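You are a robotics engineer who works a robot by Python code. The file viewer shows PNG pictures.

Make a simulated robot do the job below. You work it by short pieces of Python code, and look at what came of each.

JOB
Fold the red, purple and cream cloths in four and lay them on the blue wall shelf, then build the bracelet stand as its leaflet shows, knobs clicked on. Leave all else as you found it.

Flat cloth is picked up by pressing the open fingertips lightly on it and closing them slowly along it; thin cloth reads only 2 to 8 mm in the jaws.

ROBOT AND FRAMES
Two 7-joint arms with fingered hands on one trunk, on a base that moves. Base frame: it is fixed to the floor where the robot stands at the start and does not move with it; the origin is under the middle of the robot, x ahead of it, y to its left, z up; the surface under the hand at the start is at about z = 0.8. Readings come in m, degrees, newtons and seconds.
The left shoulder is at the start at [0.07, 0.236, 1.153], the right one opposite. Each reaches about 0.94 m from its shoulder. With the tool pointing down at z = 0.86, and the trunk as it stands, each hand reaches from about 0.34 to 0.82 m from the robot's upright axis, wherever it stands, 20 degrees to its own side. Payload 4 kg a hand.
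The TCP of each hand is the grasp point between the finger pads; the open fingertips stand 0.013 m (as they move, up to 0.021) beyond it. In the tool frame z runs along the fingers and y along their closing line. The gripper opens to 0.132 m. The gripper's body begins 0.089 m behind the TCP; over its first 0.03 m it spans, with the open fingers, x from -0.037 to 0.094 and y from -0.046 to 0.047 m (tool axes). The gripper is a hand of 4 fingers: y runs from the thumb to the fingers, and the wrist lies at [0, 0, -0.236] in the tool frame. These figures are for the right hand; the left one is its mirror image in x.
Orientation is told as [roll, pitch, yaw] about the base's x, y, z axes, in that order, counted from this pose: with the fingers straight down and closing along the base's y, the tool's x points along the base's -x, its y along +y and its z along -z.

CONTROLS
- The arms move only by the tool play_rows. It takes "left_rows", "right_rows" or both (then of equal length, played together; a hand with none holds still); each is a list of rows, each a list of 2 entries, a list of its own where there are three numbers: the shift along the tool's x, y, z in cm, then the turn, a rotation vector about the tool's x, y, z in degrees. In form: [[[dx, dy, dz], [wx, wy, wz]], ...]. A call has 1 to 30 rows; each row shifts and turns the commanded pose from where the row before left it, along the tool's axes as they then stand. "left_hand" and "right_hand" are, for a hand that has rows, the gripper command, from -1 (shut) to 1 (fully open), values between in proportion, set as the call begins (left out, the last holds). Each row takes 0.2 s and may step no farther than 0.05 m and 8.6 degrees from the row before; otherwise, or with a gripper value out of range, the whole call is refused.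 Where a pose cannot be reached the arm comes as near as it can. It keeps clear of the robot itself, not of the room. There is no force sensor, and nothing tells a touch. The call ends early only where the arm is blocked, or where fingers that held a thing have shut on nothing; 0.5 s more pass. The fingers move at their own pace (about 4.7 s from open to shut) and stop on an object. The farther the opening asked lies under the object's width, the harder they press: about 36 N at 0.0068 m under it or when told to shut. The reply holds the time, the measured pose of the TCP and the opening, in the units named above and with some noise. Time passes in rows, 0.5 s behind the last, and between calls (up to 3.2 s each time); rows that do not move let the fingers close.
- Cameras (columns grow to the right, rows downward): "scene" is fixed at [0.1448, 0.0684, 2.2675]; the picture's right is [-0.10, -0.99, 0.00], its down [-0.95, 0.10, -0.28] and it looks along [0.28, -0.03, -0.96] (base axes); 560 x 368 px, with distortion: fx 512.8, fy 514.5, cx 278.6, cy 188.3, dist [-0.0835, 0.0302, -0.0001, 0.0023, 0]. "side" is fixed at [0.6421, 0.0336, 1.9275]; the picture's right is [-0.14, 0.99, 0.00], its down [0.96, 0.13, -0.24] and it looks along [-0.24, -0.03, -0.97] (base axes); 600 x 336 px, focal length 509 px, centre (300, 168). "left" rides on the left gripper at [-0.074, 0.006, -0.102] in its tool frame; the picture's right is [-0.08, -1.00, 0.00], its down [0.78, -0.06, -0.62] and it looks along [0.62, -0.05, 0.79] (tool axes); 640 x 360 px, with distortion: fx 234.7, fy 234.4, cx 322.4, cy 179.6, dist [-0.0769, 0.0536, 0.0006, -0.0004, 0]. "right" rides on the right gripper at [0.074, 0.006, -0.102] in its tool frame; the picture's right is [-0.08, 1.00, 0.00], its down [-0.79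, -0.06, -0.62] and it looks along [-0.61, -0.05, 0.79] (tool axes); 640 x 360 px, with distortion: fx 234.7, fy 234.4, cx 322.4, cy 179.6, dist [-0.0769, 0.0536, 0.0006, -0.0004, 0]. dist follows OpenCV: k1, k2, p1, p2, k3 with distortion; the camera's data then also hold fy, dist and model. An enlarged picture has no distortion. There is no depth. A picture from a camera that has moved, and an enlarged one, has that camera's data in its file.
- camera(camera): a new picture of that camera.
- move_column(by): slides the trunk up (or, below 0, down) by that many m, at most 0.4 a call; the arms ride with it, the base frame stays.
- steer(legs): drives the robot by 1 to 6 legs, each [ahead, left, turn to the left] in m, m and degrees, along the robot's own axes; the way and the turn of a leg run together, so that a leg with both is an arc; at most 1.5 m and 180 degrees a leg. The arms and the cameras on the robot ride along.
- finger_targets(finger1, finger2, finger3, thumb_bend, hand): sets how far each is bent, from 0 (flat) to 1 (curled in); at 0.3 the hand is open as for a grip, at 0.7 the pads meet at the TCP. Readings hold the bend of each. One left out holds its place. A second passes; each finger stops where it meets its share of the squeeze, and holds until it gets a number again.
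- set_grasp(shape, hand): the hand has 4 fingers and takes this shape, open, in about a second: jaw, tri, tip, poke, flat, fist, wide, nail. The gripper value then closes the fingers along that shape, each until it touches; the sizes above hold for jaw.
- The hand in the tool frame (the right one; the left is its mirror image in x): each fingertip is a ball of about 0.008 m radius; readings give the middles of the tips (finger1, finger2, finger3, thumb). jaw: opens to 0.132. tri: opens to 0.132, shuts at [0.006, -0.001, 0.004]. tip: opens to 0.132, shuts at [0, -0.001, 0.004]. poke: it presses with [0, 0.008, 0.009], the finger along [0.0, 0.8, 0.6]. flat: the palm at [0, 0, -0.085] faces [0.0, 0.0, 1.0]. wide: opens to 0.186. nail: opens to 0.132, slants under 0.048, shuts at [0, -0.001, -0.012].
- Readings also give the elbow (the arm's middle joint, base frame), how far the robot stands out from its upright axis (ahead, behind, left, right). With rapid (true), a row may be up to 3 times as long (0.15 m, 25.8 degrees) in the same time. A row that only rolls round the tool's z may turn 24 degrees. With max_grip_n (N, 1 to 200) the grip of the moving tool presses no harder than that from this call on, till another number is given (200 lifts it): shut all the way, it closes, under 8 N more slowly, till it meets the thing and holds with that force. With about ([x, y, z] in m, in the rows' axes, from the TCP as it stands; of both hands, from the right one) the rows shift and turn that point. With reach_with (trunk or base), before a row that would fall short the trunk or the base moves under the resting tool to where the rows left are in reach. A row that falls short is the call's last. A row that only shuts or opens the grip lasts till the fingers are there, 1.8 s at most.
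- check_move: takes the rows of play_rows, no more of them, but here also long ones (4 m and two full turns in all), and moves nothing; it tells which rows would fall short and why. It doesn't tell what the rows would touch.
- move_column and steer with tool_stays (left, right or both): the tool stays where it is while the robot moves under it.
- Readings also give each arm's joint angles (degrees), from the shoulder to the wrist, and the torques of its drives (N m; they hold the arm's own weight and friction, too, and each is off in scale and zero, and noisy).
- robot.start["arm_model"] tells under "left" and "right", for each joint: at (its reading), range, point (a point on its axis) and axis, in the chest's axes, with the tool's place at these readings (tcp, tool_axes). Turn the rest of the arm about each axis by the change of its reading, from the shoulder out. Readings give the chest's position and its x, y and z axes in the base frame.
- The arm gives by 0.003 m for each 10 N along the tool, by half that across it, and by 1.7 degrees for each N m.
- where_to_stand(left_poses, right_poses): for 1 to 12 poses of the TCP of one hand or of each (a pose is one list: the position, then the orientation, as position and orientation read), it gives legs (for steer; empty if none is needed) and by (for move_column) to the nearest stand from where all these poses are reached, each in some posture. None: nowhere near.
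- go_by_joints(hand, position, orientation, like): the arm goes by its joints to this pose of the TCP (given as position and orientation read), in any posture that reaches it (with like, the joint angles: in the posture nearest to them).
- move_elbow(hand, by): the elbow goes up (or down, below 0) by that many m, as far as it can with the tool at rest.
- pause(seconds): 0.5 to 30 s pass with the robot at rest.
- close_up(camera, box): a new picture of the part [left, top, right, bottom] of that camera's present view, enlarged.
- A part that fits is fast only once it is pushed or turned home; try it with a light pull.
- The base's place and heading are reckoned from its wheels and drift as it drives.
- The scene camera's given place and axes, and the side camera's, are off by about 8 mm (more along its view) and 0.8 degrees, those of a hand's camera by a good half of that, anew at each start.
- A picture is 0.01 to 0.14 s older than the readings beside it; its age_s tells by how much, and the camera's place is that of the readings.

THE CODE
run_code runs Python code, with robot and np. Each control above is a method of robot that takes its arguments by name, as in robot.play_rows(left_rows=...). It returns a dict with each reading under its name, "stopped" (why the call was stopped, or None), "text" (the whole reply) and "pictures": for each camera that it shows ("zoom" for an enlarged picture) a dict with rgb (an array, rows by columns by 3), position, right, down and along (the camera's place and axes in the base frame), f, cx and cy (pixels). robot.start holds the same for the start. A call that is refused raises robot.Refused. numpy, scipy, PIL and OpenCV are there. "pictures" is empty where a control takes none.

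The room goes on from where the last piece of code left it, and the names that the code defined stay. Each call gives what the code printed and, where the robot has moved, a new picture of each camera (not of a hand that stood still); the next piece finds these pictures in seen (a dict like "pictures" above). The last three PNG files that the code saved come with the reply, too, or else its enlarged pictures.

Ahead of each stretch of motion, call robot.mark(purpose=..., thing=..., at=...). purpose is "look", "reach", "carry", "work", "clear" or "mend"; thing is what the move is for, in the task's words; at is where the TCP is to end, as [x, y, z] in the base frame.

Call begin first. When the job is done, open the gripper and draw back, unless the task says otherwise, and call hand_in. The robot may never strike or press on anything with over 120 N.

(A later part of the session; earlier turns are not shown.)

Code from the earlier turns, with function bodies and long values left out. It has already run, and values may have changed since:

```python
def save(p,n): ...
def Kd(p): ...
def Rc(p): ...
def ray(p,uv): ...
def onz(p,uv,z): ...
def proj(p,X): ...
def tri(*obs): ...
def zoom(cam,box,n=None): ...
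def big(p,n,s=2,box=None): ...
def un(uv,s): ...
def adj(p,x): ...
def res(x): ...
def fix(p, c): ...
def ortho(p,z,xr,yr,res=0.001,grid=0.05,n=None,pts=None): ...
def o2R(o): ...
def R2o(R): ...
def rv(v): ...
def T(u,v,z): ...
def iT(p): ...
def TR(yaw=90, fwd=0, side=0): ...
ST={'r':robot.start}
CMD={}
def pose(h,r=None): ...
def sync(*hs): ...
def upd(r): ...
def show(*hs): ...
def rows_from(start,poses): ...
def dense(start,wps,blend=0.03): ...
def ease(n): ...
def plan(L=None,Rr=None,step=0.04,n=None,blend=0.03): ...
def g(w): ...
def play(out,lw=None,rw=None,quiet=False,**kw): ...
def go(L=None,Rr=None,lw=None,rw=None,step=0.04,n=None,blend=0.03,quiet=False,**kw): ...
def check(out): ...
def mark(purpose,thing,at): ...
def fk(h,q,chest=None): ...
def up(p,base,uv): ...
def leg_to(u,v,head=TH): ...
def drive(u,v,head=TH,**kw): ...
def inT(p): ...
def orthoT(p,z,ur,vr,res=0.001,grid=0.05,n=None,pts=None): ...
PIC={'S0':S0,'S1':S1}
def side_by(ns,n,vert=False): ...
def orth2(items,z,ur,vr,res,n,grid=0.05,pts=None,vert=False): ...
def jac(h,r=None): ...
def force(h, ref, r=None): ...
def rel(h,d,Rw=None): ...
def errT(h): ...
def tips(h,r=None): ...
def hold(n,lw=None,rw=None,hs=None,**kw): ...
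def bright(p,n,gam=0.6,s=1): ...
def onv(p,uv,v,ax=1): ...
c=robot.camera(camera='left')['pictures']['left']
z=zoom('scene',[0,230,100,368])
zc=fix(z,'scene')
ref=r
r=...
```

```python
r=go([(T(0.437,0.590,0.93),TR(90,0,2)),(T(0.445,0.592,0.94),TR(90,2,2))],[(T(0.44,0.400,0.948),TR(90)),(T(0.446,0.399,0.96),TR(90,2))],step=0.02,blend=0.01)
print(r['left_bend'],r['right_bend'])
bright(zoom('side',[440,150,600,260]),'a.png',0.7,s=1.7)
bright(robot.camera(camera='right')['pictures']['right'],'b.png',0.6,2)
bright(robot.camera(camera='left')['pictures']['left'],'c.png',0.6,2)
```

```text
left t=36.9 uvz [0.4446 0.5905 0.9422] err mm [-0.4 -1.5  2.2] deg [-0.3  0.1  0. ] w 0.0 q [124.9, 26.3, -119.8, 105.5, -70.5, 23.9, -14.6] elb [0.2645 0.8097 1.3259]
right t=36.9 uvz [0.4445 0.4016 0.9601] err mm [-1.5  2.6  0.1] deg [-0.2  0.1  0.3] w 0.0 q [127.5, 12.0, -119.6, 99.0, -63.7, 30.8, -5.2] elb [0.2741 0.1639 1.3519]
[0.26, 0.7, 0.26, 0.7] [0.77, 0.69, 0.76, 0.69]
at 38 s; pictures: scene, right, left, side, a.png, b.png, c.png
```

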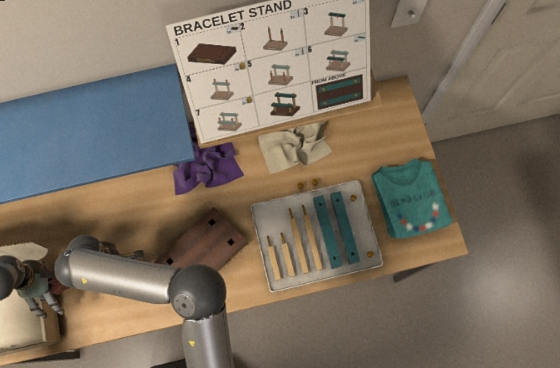

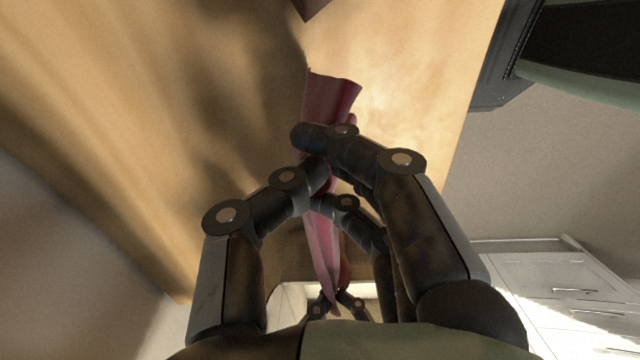

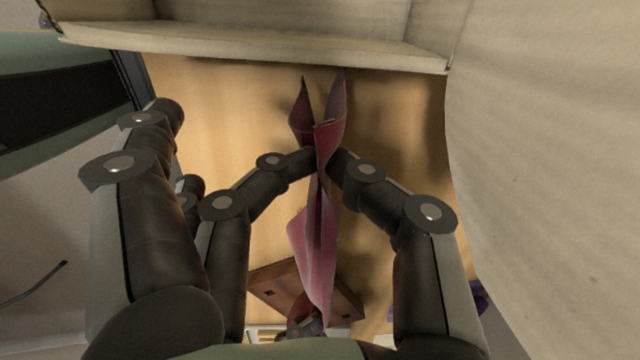

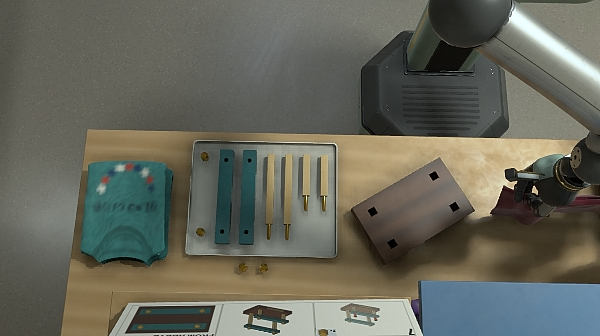

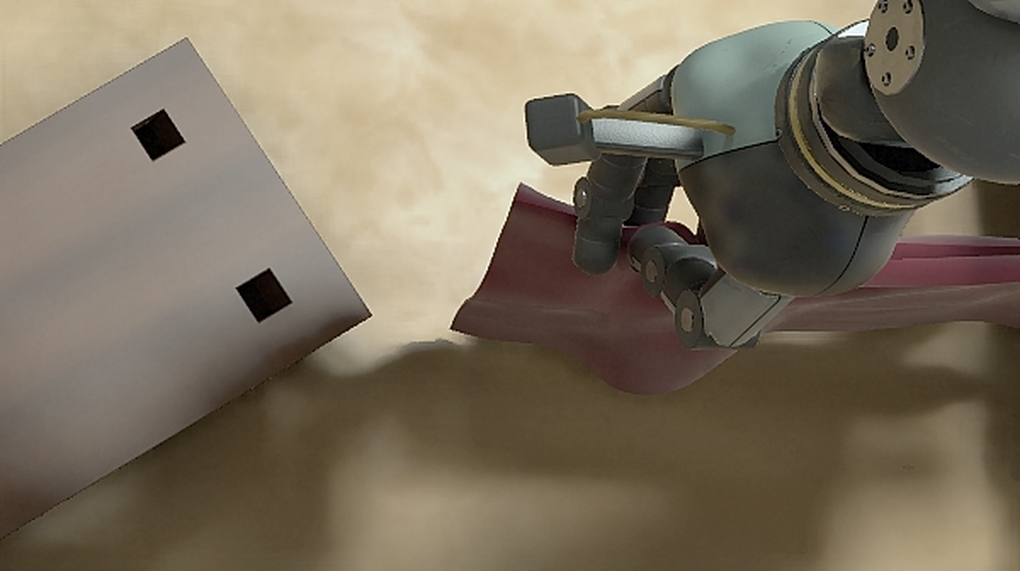

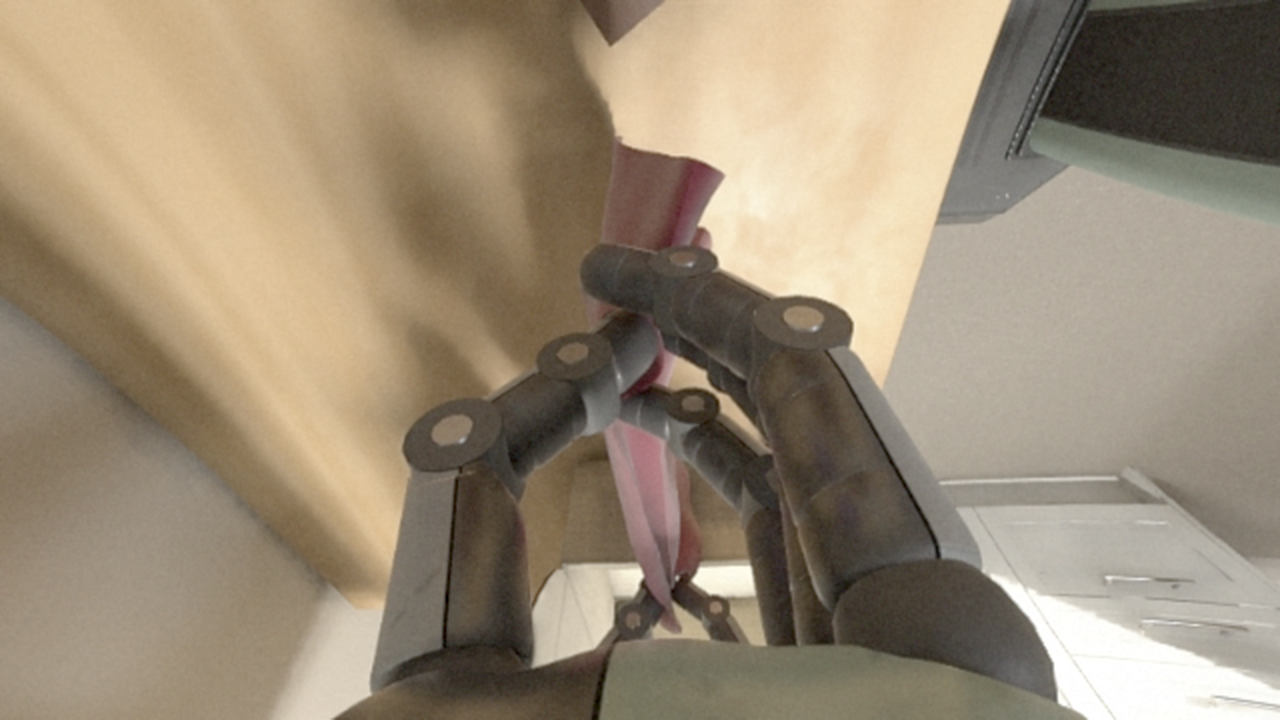

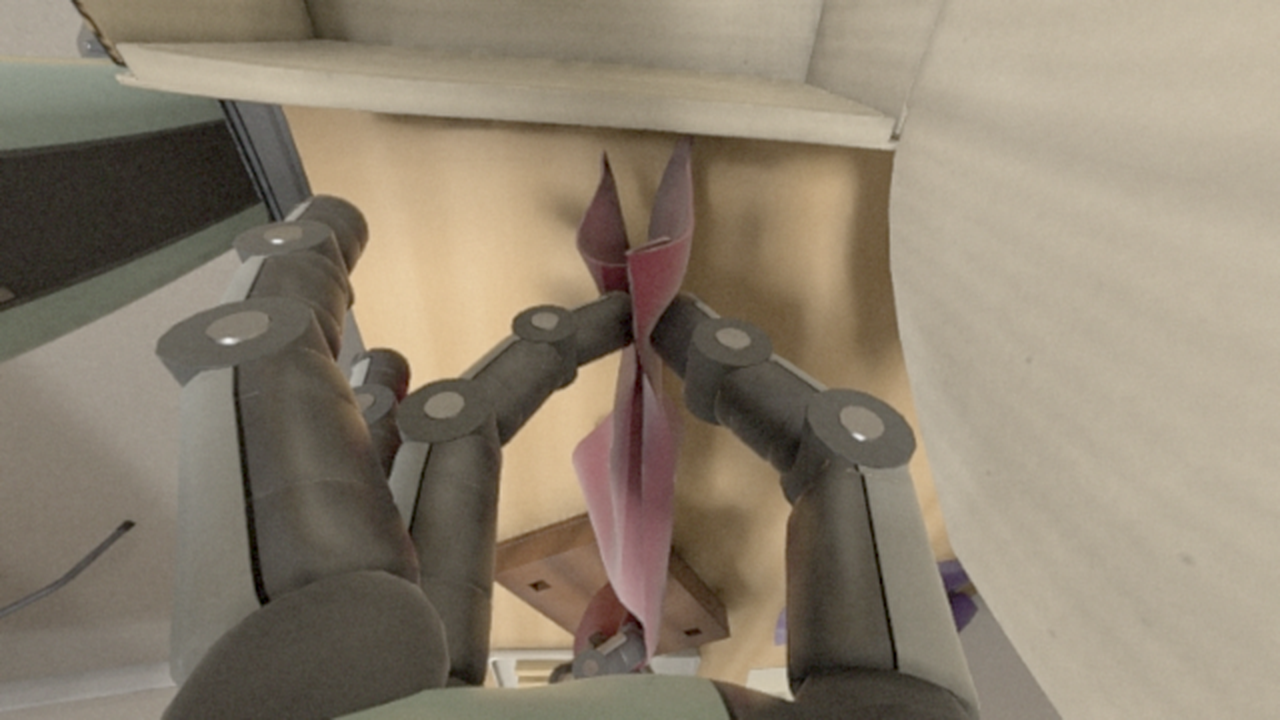

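```python
L=[(T(0.43,0.588,0.912),TR(90,5,1)),(T(0.388,0.586,0.878),TR(90,14,0)),(T(0.347,0.585,0.848),TR(90,22,0)),(T(0.327,0.585,0.828),TR(90,30,0))]
Rr=[(T(0.43,0.395,0.934),TR(90,5)),(T(0.382,0.394,0.893),TR(90,14)),(T(0.335,0.393,0.857),TR(90,22)),(T(0.312,0.393,0.833),TR(90,30))]
out=plan(L,Rr,step=0.018,blend=0.02);print(len(out['left']))
t=check(out)
if t.startswith('every row'):
    r=play(out)
    bright(zoom('side',[440,120,600,260]),'a.png',0.7,s=1.7)
```

```text
13
left hand would fall short: row 12 (row 12: joint 4, 5 at its end (1 is at the shoulder); short by 0.007 m and 2.0 degrees; the last pose is in reach with the trunk moved by 0.05 m; with reach_with the robot looks for a place from which the rows are in reach)
left fingertips at the last pose, as now bent (base frame): [[0.184, 0.636, 0.787], [0.248, 0.62, 0.821], [0.19, 0.59, 0.786], [0.262, 0.622, 0.83]]
right fingertips at the last pose, as now bent (base frame): [[0.272, 0.406, 0.837], [0.258, 0.428, 0.822], [0.265, 0.452, 0.835], [0.267, 0.429, 0.836]]
at 38 s; pictures: scene, side
```

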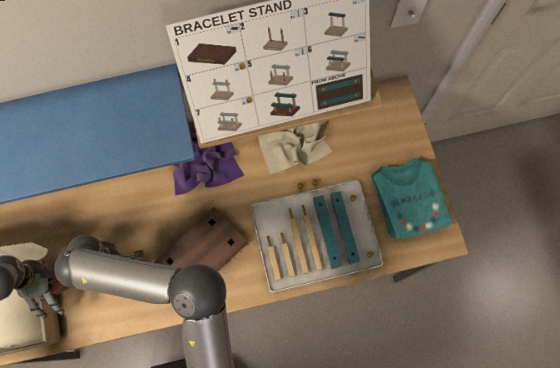

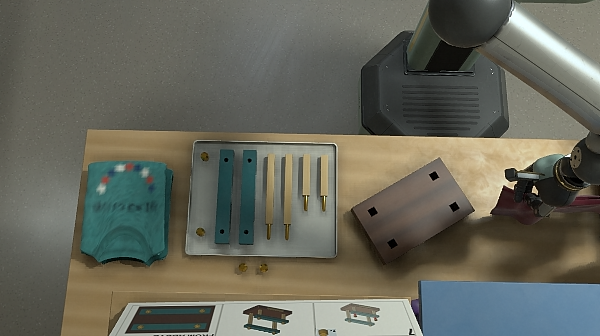

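```python
r=upd(robot.move_column(by=0.16,tool_stays='both'));show();sync()
out=plan(L,Rr,step=0.018,blend=0.02)
t=check(out)
if t.startswith('every row'):
    r=play(out)
    bright(zoom('side',[440,120,600,260]),'a.png',0.7,s=1.7)
```

```text
left t=40.8 uvz [0.4446 0.5907 0.9415] err mm [-0.4 -1.3  1.5] deg [-0.1 -0.1 -0. ] w 0.0 q [108.5, 23.5, -127.1, 103.0, -59.1, 7.6, -13.3] elb [0.3083 0.7954 1.3991]
right t=40.8 uvz [0.445  0.402  0.9599] err mm [-1.   3.  -0.1] deg [-0.2  0.1  0.3] w 0.0 q [111.4, 8.8, -127.1, 97.6, -54.3, 14.6, -3.2] elb [0.3203 0.1804 1.4219]
every row is in reach
left fingertips at the last pose, as now bent (base frame): [[0.184, 0.637, 0.786], [0.248, 0.622, 0.819], [0.19, 0.592, 0.785], [0.262, 0.624, 0.829]]
right fingertips at the last pose, as now bent (base frame): [[0.273, 0.405, 0.837], [0.259, 0.426, 0.822], [0.267, 0.45, 0.835], [0.269, 0.427, 0.836]]
left t=44.0 uvz [0.3268 0.586  0.8287] err mm [-0.2  1.   0.7] deg [-0.2  0.1 -0.4] w 0.0 q [80.2, 28.0, -126.7, 126.2, -61.5, -60.5, 3.8] elb [0.3014 0.8215 1.2411]
right t=44.0 uvz [0.3126 0.3945 0.8339] err mm [0.6 1.5 0.9] deg [0.3 0.  0.1] w 0.0 q [86.7, -1.1, -132.0, 120.6, -72.6, -49.3, 36.8] elb [0.3354 0.2388 1.2728]
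at 44 s; pictures: scene, right, left, side, a.png
```

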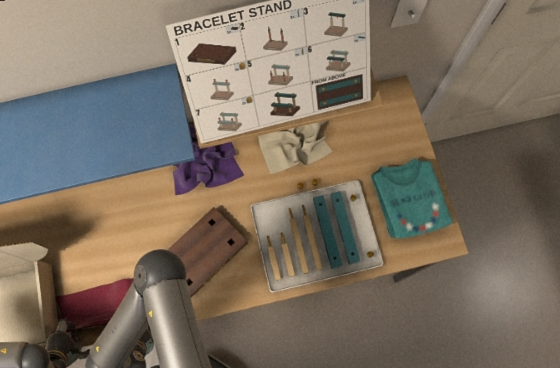

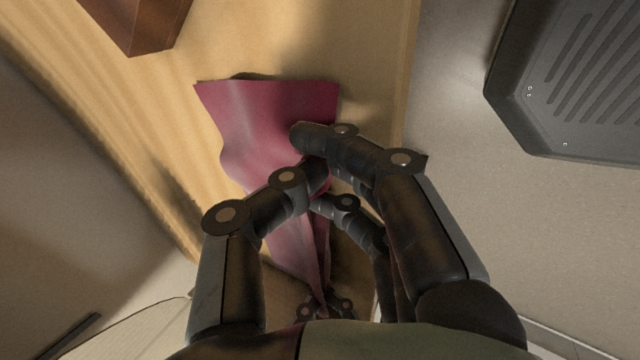

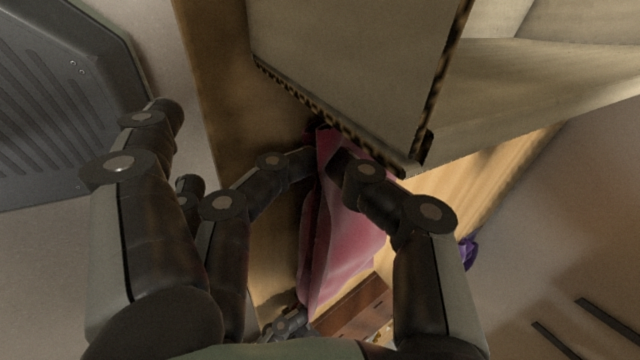

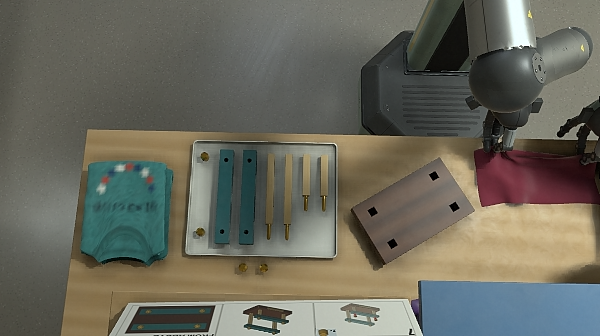

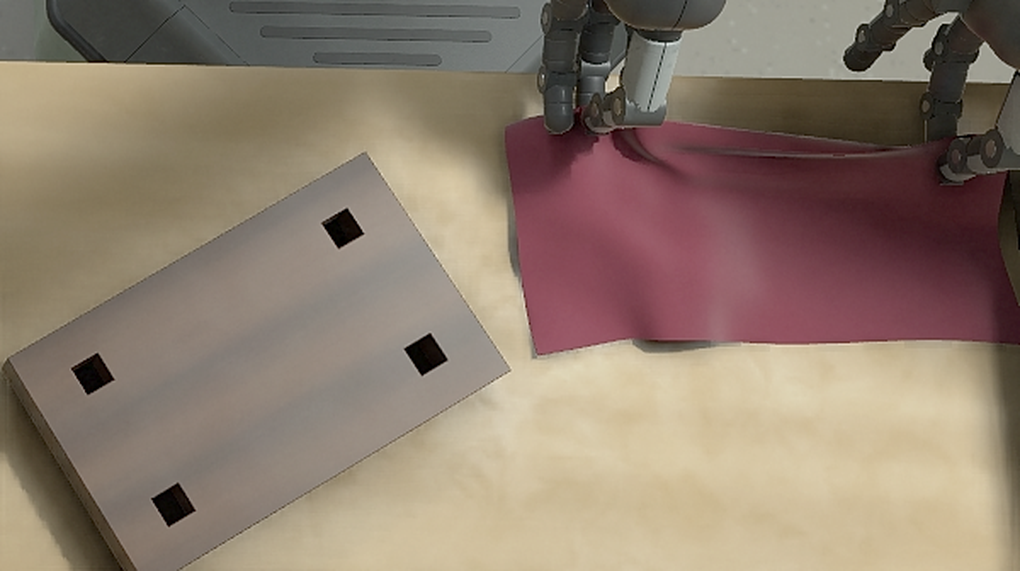

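```python
mark('clear','red cloth',T(0.29,0.39,0.875))
r=hold(4,0.028,0.028,quiet=True)
def along(h,d):
    p,R=CMD[h];return (p+R@np.array(d,float),R)
mark('reach','red cloth',T(0.365,0.475,0.90))
out=plan([along('left',[0,0,-0.05]),(T(0.30,0.61,0.94),TR(90,22)),(T(0.33,0.70,1.02),TR(90,15))],[along('right',[0,0,-0.05]),(T(0.315,0.42,0.91),TR(60,12)),(T(0.365,0.475,0.90),TR(0,0))],step=0.04,blend=0.02)
t=check(out)
if t.startswith('every row'):
    r=play(out,rw=0.04)
    bright(zoom('side',[440,120,600,260]),'a.png',0.7,s=1.7)
```

```text
every row is in reach
left fingertips at the last pose, as now bent (base frame): [[0.137, 0.747, 1.005], [0.222, 0.734, 1.01], [0.144, 0.701, 1.005], [0.265, 0.739, 1.023]]
right fingertips at the last pose, as now bent (base frame): [[0.28, 0.533, 0.895], [0.303, 0.536, 0.895], [0.325, 0.539, 0.896], [0.308, 0.49, 0.896]]
left t=50.8 uvz [0.3296 0.7009 1.0201] err mm [-0.4  0.9  0.1] deg [ 0.  -0.1 -0.1] w 0.0278 q [107.5, 61.2, -106.9, 142.5, -80.0, -11.2, -9.9] elb [0.1785 0.9704 1.363 ]
right t=50.8 uvz [0.3656 0.4729 0.9004] err mm [ 0.6 -2.1  0.4] deg [ 0.2  0.  -0.5] w 0.0394 q [91.8, 5.3, -110.2, 97.2, -69.6, -0.9, 92.0] elb [0.3399 0.2061 1.3141]
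at 51 s; pictures: scene, right, left, side, a.png
```

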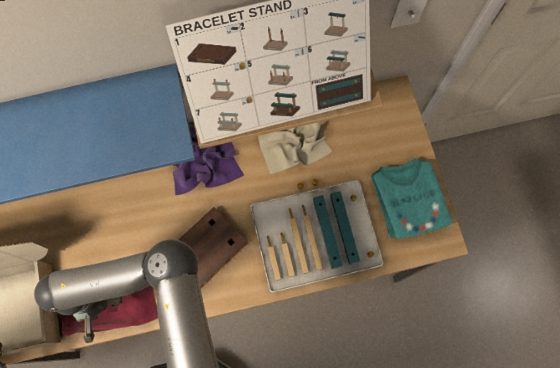

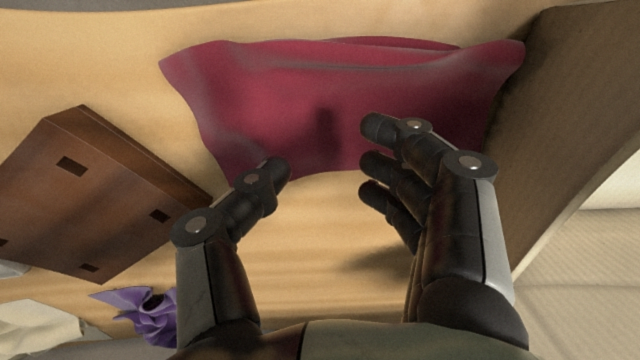

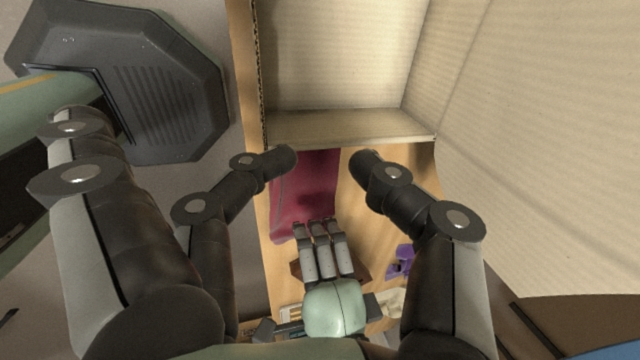

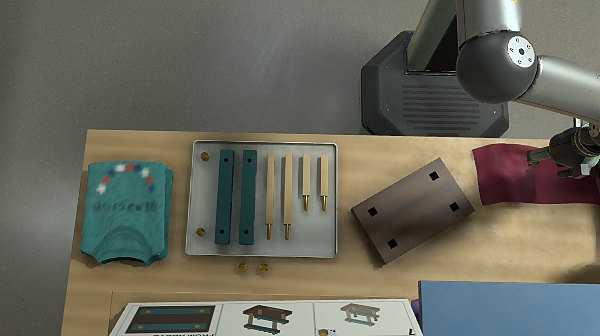

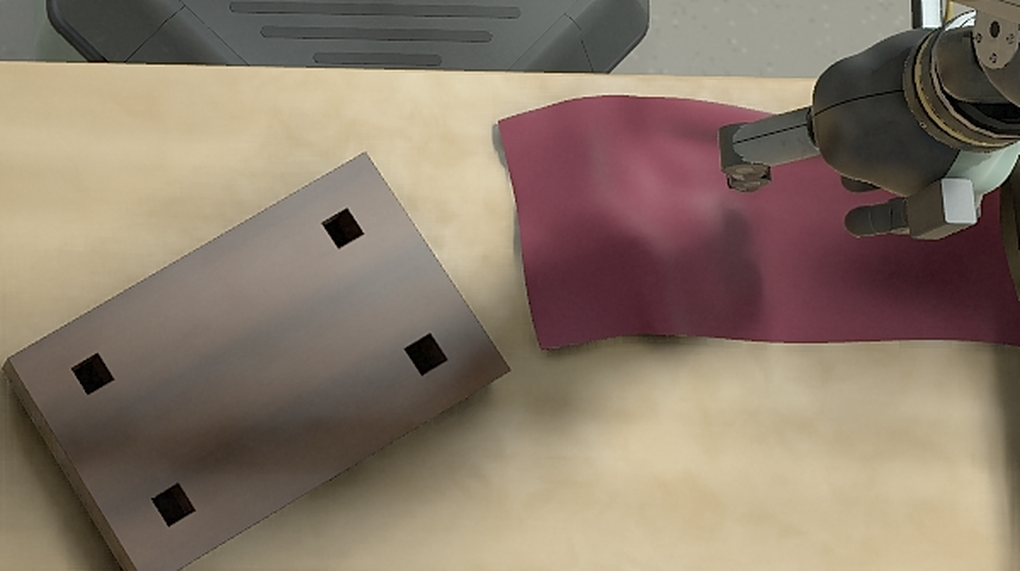

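```python
S4=dict(seen);PIC['S4']=S4
orth2([S4['right'],fix(zoom('side',[440,120,600,260]),'side')],.805,(0.25,0.48),(0.30,0.66),0.0005,'a.png')
bright(zoom('right',[140,20,350,200]),'b.png',0.6,1.8);bright(zoom('right',[330,20,540,200]),'c.png',0.6,1.8)
```

```text
at 51 s; pictures: a.png, b.png, c.png
```

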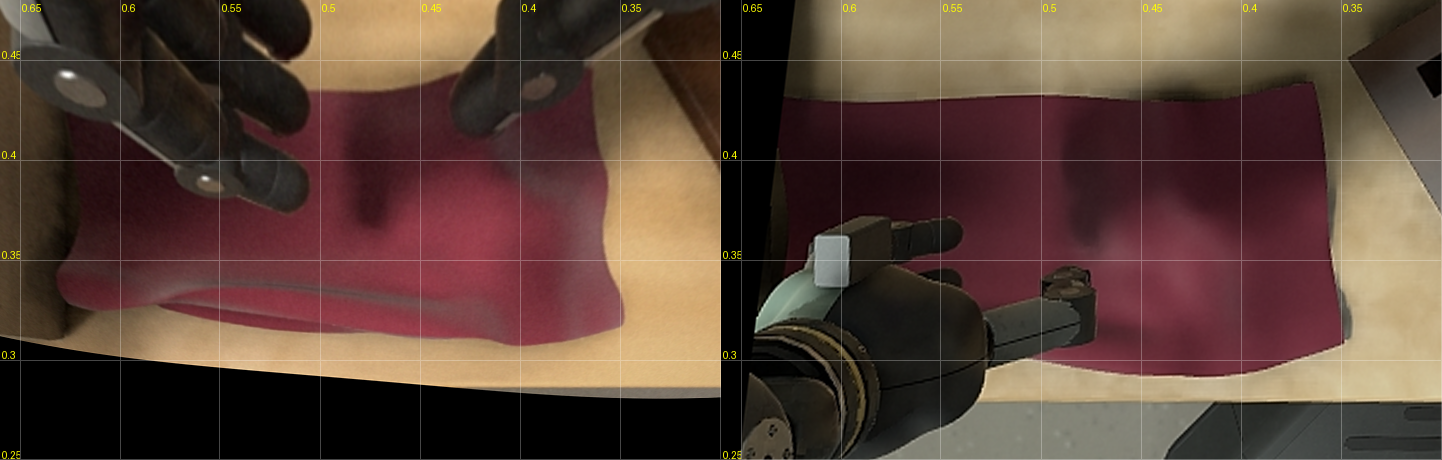

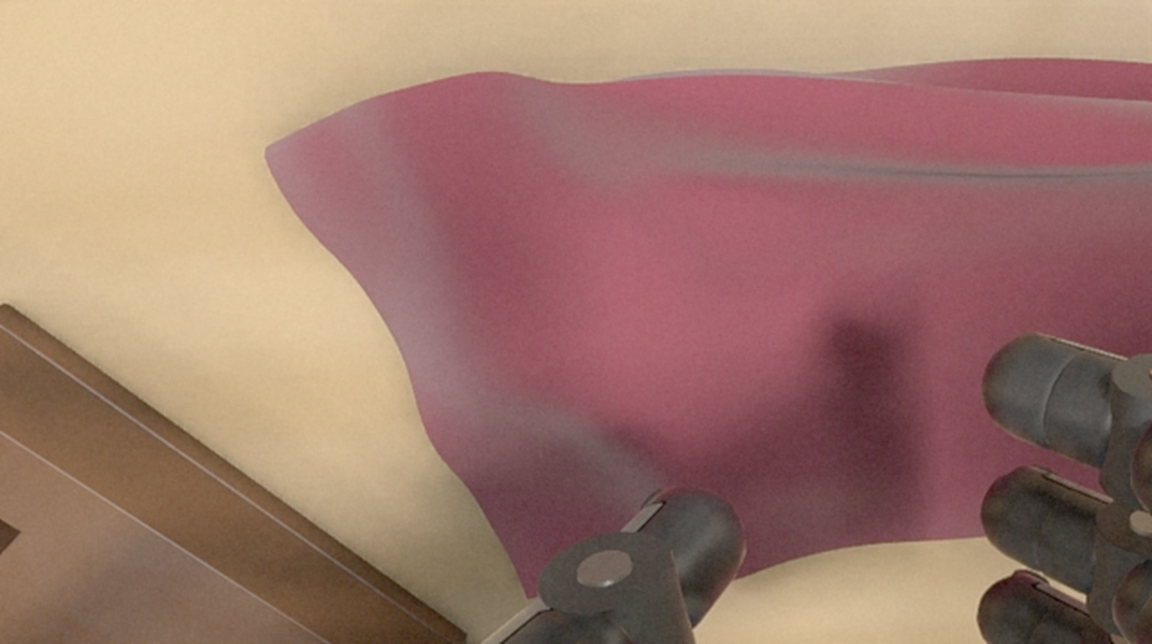

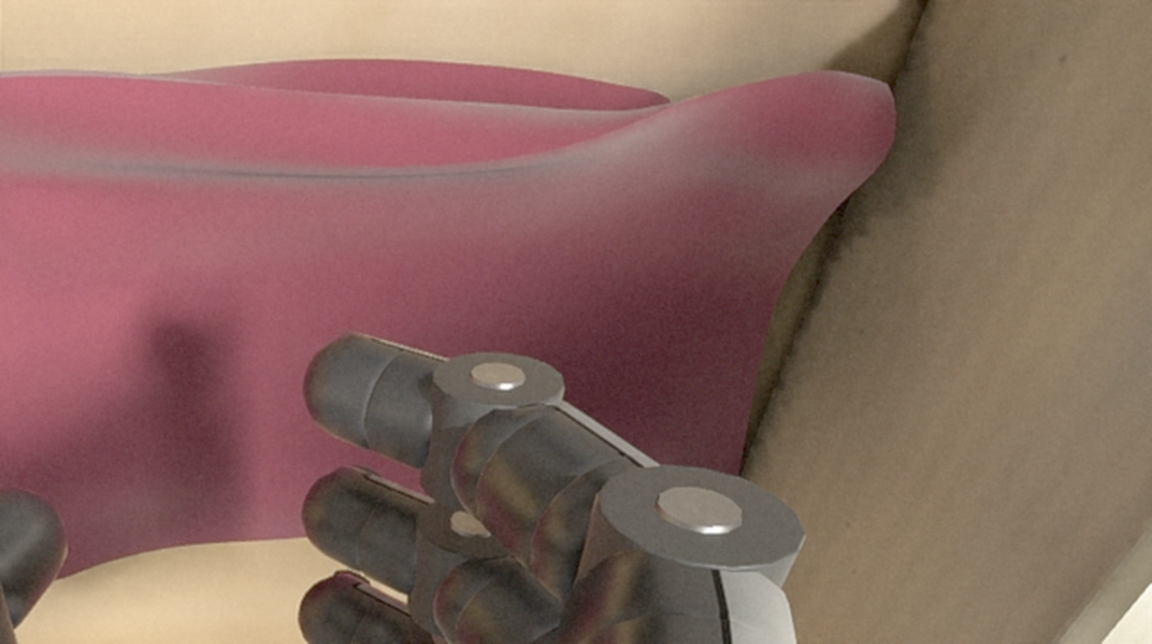

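```python
def touch(hs,stepz=0.002,Fmin=4,nmax=8,ref=None):
    ref=ref or ST['r'];done={h:False for h in hs}
    for k in range(nmax):
        r=go(*[None if (h not in hs or done[h]) else [rel(h,[0,0,-stepz])] for h in('left','right')],n=1,quiet=True)
        for h in hs:
            F=force(h,ref);print(k,h,'z cmd %.4f meas %.4f'%(CMD[h][0][2],pose(h)[0][2]),'F',np.round(F,1))
            if F[2]>Fmin: done[h]=True
        if all(done.values()):break
    return r
r=go(None,[(T(0.368,0.492,0.86),TR(0,0,0.8)),(T(0.368,0.492,0.826),TR(0,0,0.8))],rw=0.05,step=0.025,blend=0.01);ref=r
r=touch(['right'],0.003,4,4)
print(tips('right'))
mark('work','red cloth',T(0.368,0.492,0.82))
r=hold(8,rw=0.002);print(r['right_bend'],force('right',ref));print(tips('right'))
bright(zoom('right',[170,20,490,300]),'a.png',0.6,1.8)
```

```text
right t=52.3 uvz [0.3693 0.4905 0.8261] err mm [ 1.3 -1.5  0.1] deg [-0.1 -0.1 -0.4] w 0.0491 q [83.8, 0.9, -114.6, 87.0, -64.2, -5.3, 86.7] elb [0.3347 0.232  1.263 ]
0 right z cmd 0.8230 meas 0.8231 F [ 0.   0.1 -1.1]
1 right z cmd 0.8200 meas 0.8200 F [-0.1 -0.1 -0.5]
2 right z cmd 0.8170 meas 0.8189 F [-0.3 -1.   5.4]
[[0.3462 0.5232 0.8136]
 [0.369  0.5242 0.8151]
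 [0.3922 0.5227 0.8141]
 [0.3684 0.4568 0.8151]]
right t=58.1 uvz [0.3685 0.4901 0.8198] err mm [ 0.5 -1.9  2.8] deg [ 0.2 -0.2 -0.4] w 0.0 q [83.0, 1.0, -114.9, 86.5, -63.6, -5.8, 86.2] elb [0.3337 0.232  1.2579]
[0.77, 0.7, 0.75, 0.68] [-0.5925 -1.3202  5.8525]
[[0.345  0.4821 0.818 ]
 [0.3687 0.4965 0.8141]
 [0.3913 0.4851 0.8191]
 [0.3685 0.478  0.8168]]
at 58 s; pictures: scene, right, side, a.png
```

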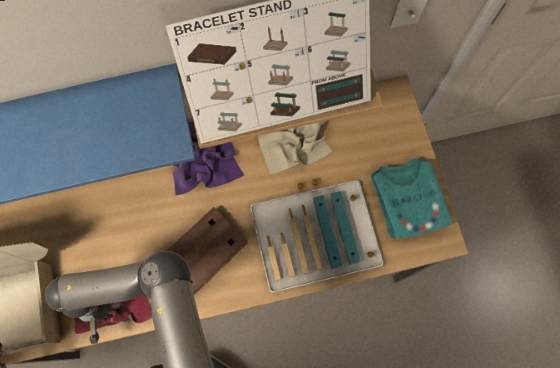

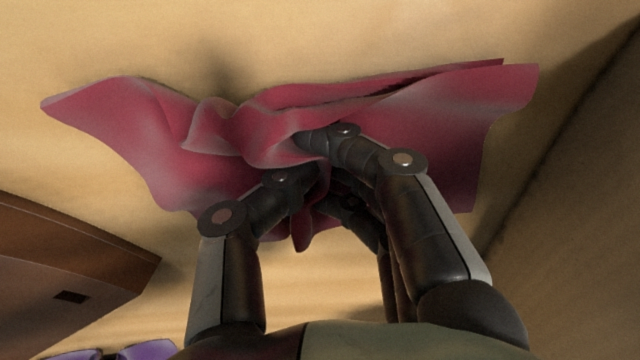

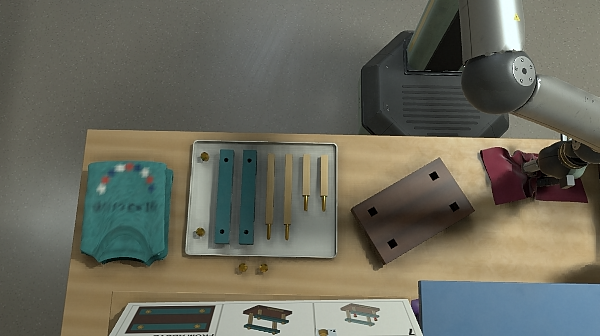

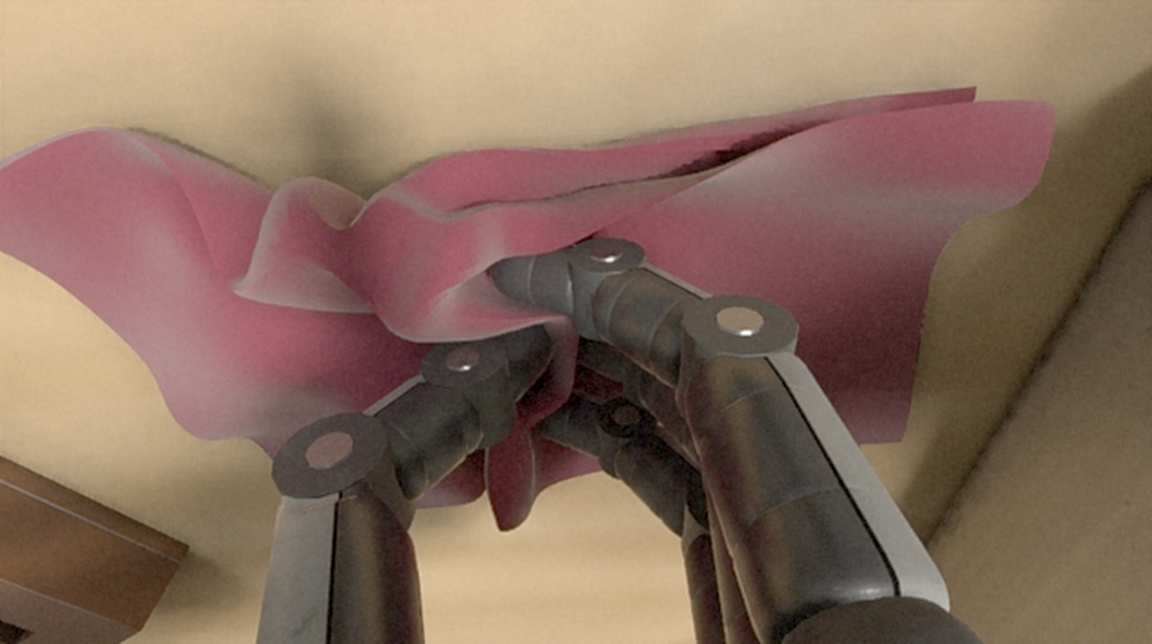

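```python
bright(zoom('right',[370,30,560,140]),'a.png',0.6,1.8)
bright(zoom('left',[240,130,400,280]),'b.png',0.6,1.8)
bright(zoom('scene',[50,280,170,350]),'c.png',0.6,1.8)
```

```text
at 59 s; pictures: a.png, b.png, c.png
```

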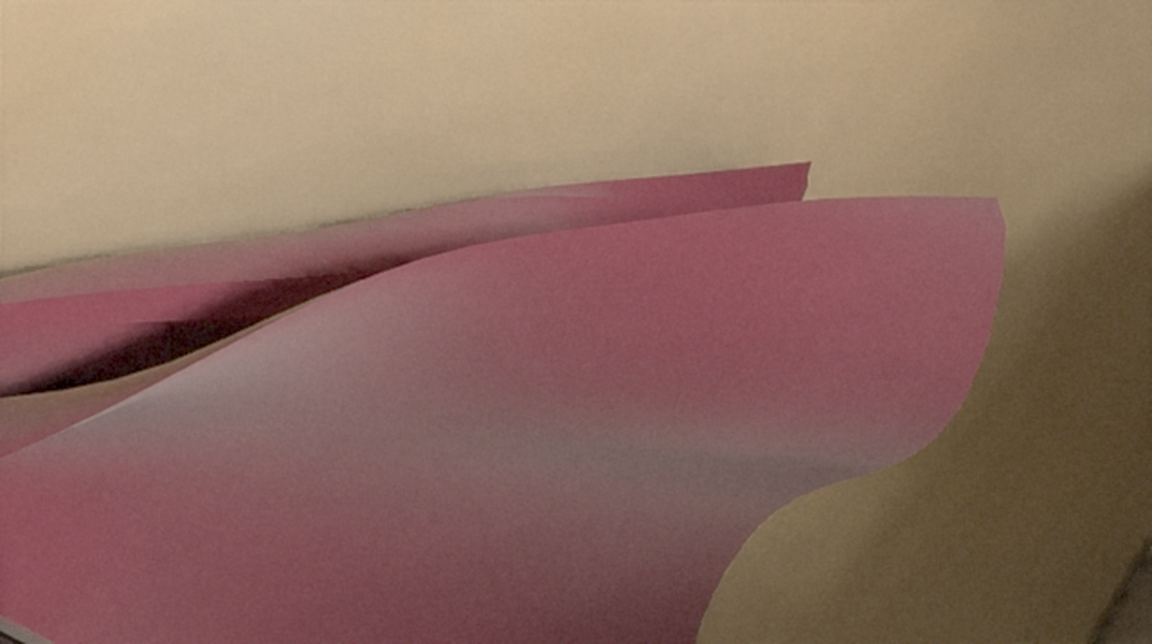

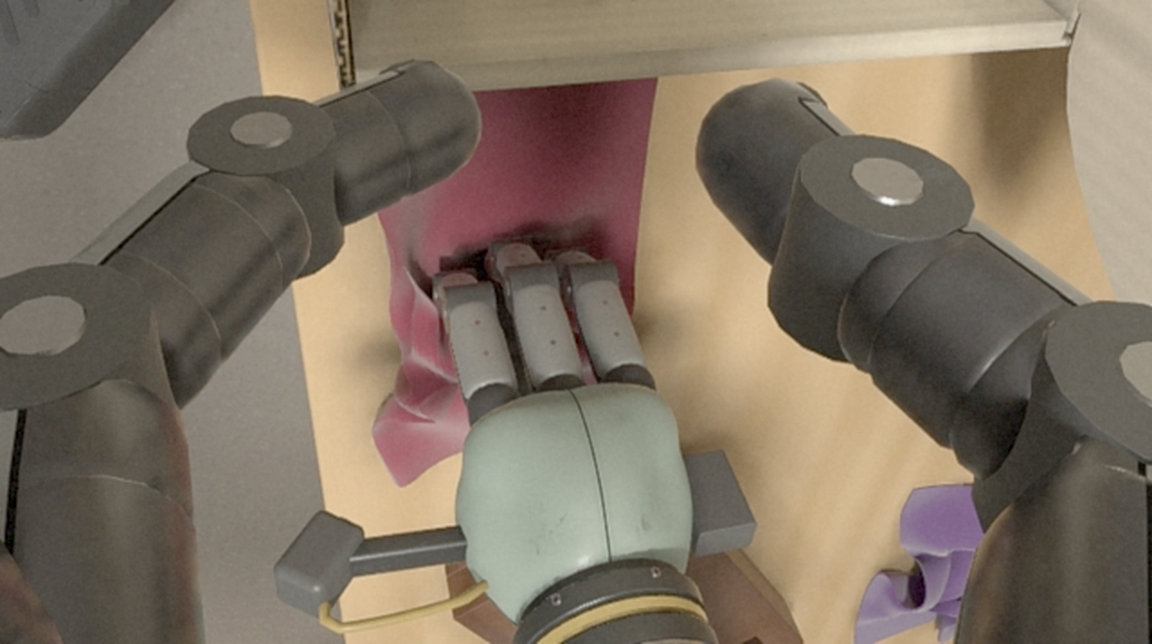

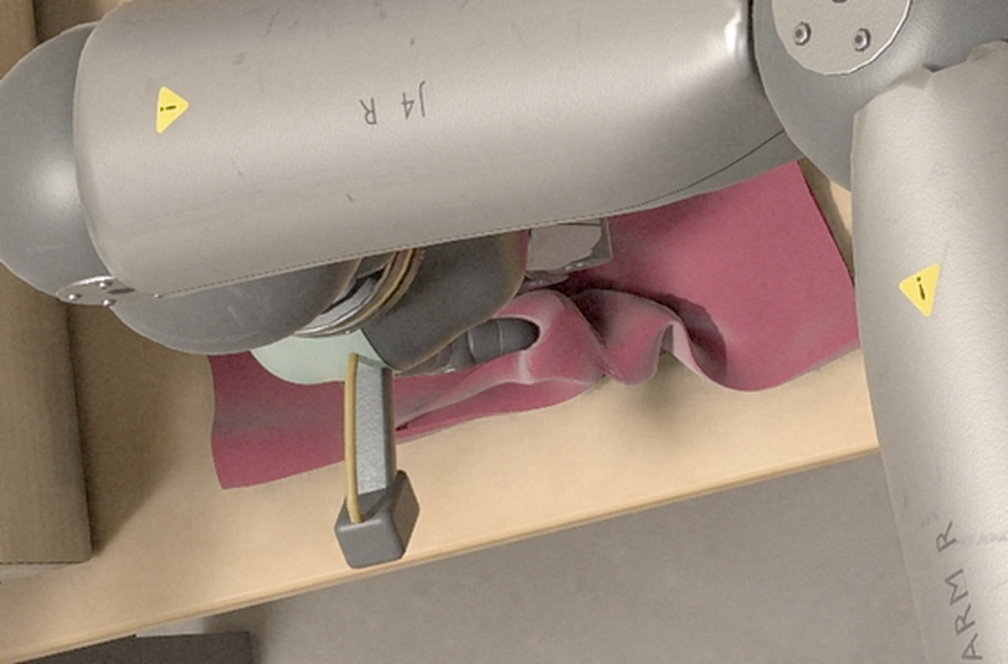

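```python
r=go(None,[(T(0.368,0.488,0.90),TR(0,0,0)),(T(0.37,0.47,0.99),TR(0,0,0))],step=0.02,blend=0.02);print(r['right_bend'])
bright(zoom('right',[200,20,440,300]),'a.png',0.6,1.6)
bright(zoom('left',[220,140,420,340]),'b.png',0.6,1.6)
bright(zoom('side',[480,120,600,230]),'c.png',0.6,1.6)
```

```text
right t=61.4 uvz [0.3704 0.4677 0.9904] err mm [ 0.4 -2.3  0.4] deg [ 0.2  0.  -0.4] w 0.0 q [105.5, 6.8, -109.5, 103.4, -69.1, 10.7, 96.4] elb [0.3295 0.1972 1.3972]
[0.77, 0.69, 0.76, 0.69]
at 63 s; pictures: scene, right, side, a.png, b.png, c.png
```

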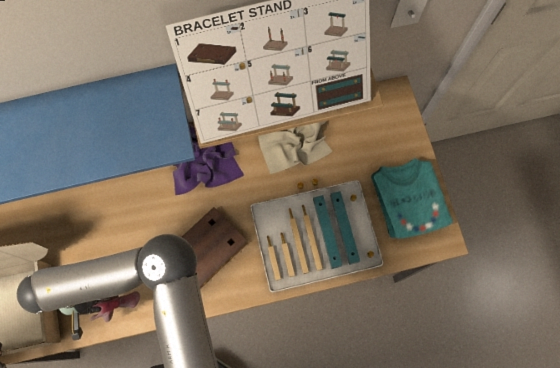

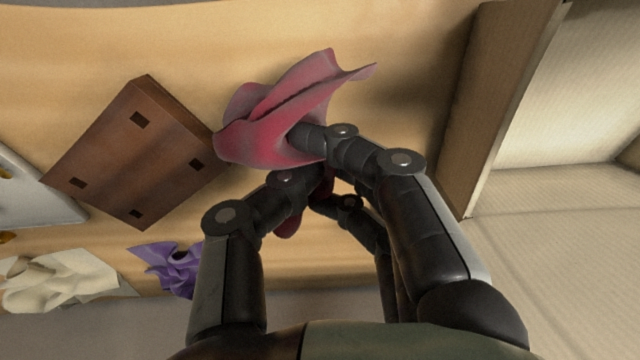

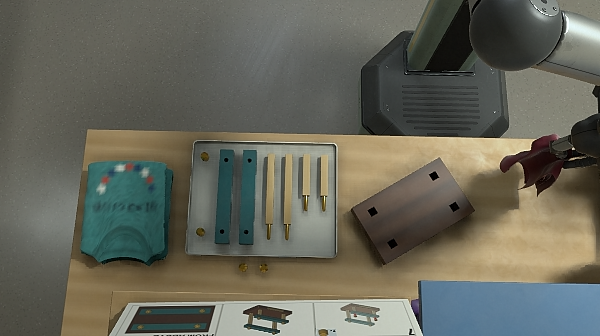

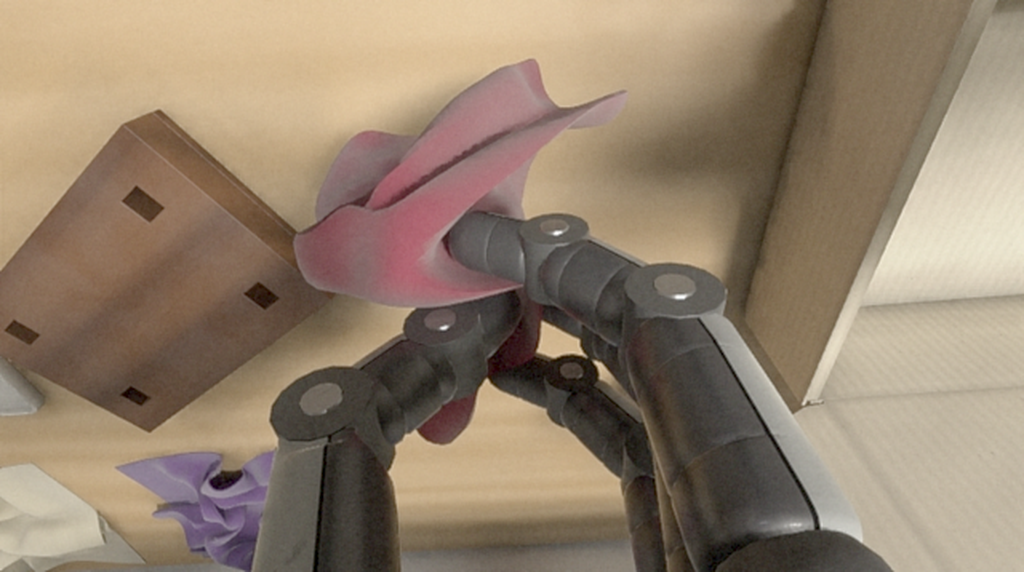

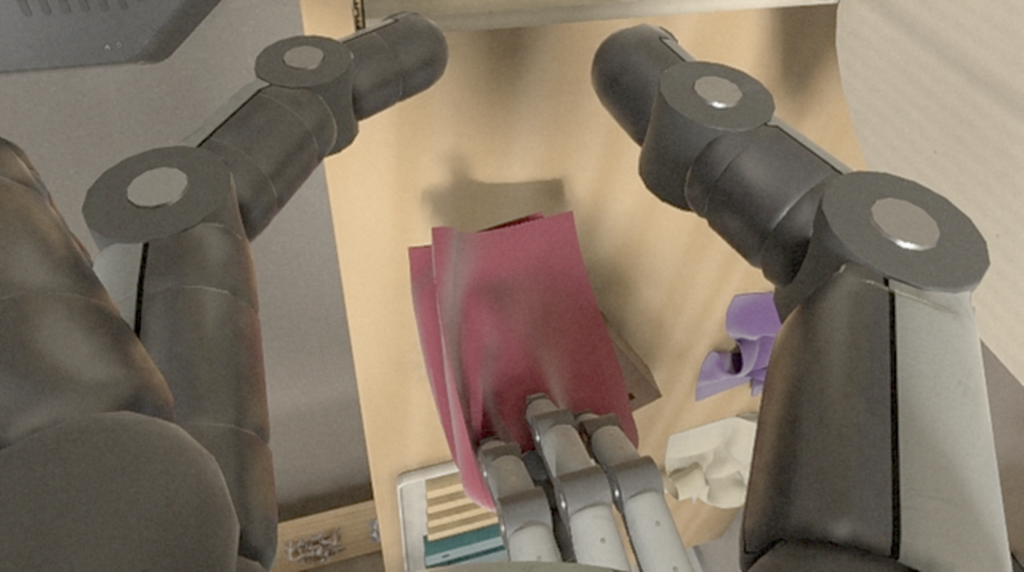

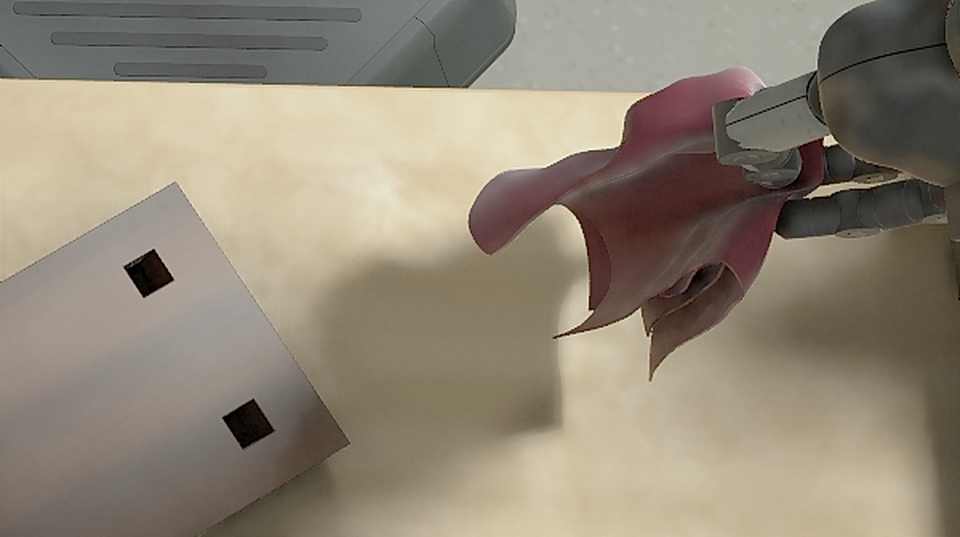

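```python
mark('carry','red cloth',T(0.665,0.27,1.14))
out=plan(None,[(T(0.42,0.40,1.18),TR(35,5)),(T(0.52,0.32,1.30),TR(75,20)),(T(0.70,0.275,1.295),TR(90,33)),(T(0.785,0.27,1.275),TR(90,38))],step=0.04,blend=0.06)
print(len(out['right']));t=check(out)
```

```text
20
every row is in reach
right fingertips at the last pose, as now bent (base frame): [[0.755, 0.336, 1.281], [0.743, 0.358, 1.265], [0.748, 0.382, 1.279], [0.753, 0.359, 1.28]]
at 63 s; pictures: scene, side
```

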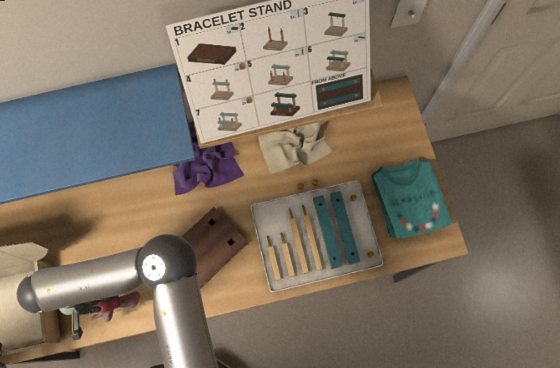

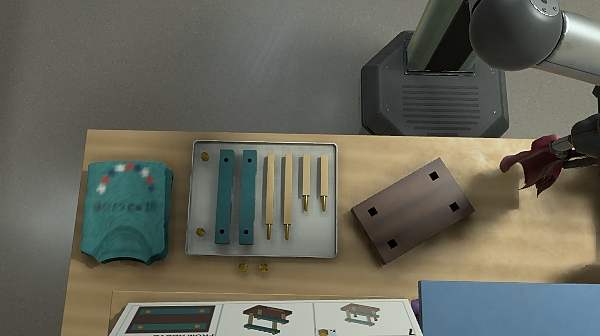

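```python
r=play(out);print(r['right_bend'])
S5={k:robot.camera(camera=k)['pictures'][k] for k in('right','scene','side')}
bright(S5['right'],'a.png',0.6,2)
bright(zoom('scene',[90,20,220,170]),'b.png',0.7,1.8)
```

```text
right t=67.9 uvz [0.7839 0.2648 1.2754] err mm [-1.1 -5.2  0.4] deg [ 0.1 -0.2 -0.2] w 0.0 q [118.3, 5.1, -128.5, 35.6, -56.4, 24.0, -48.4] elb [0.3058 0.2021 1.4619]
[0.77, 0.68, 0.76, 0.69]
at 68 s; pictures: scene, right, side, a.png, b.png
```

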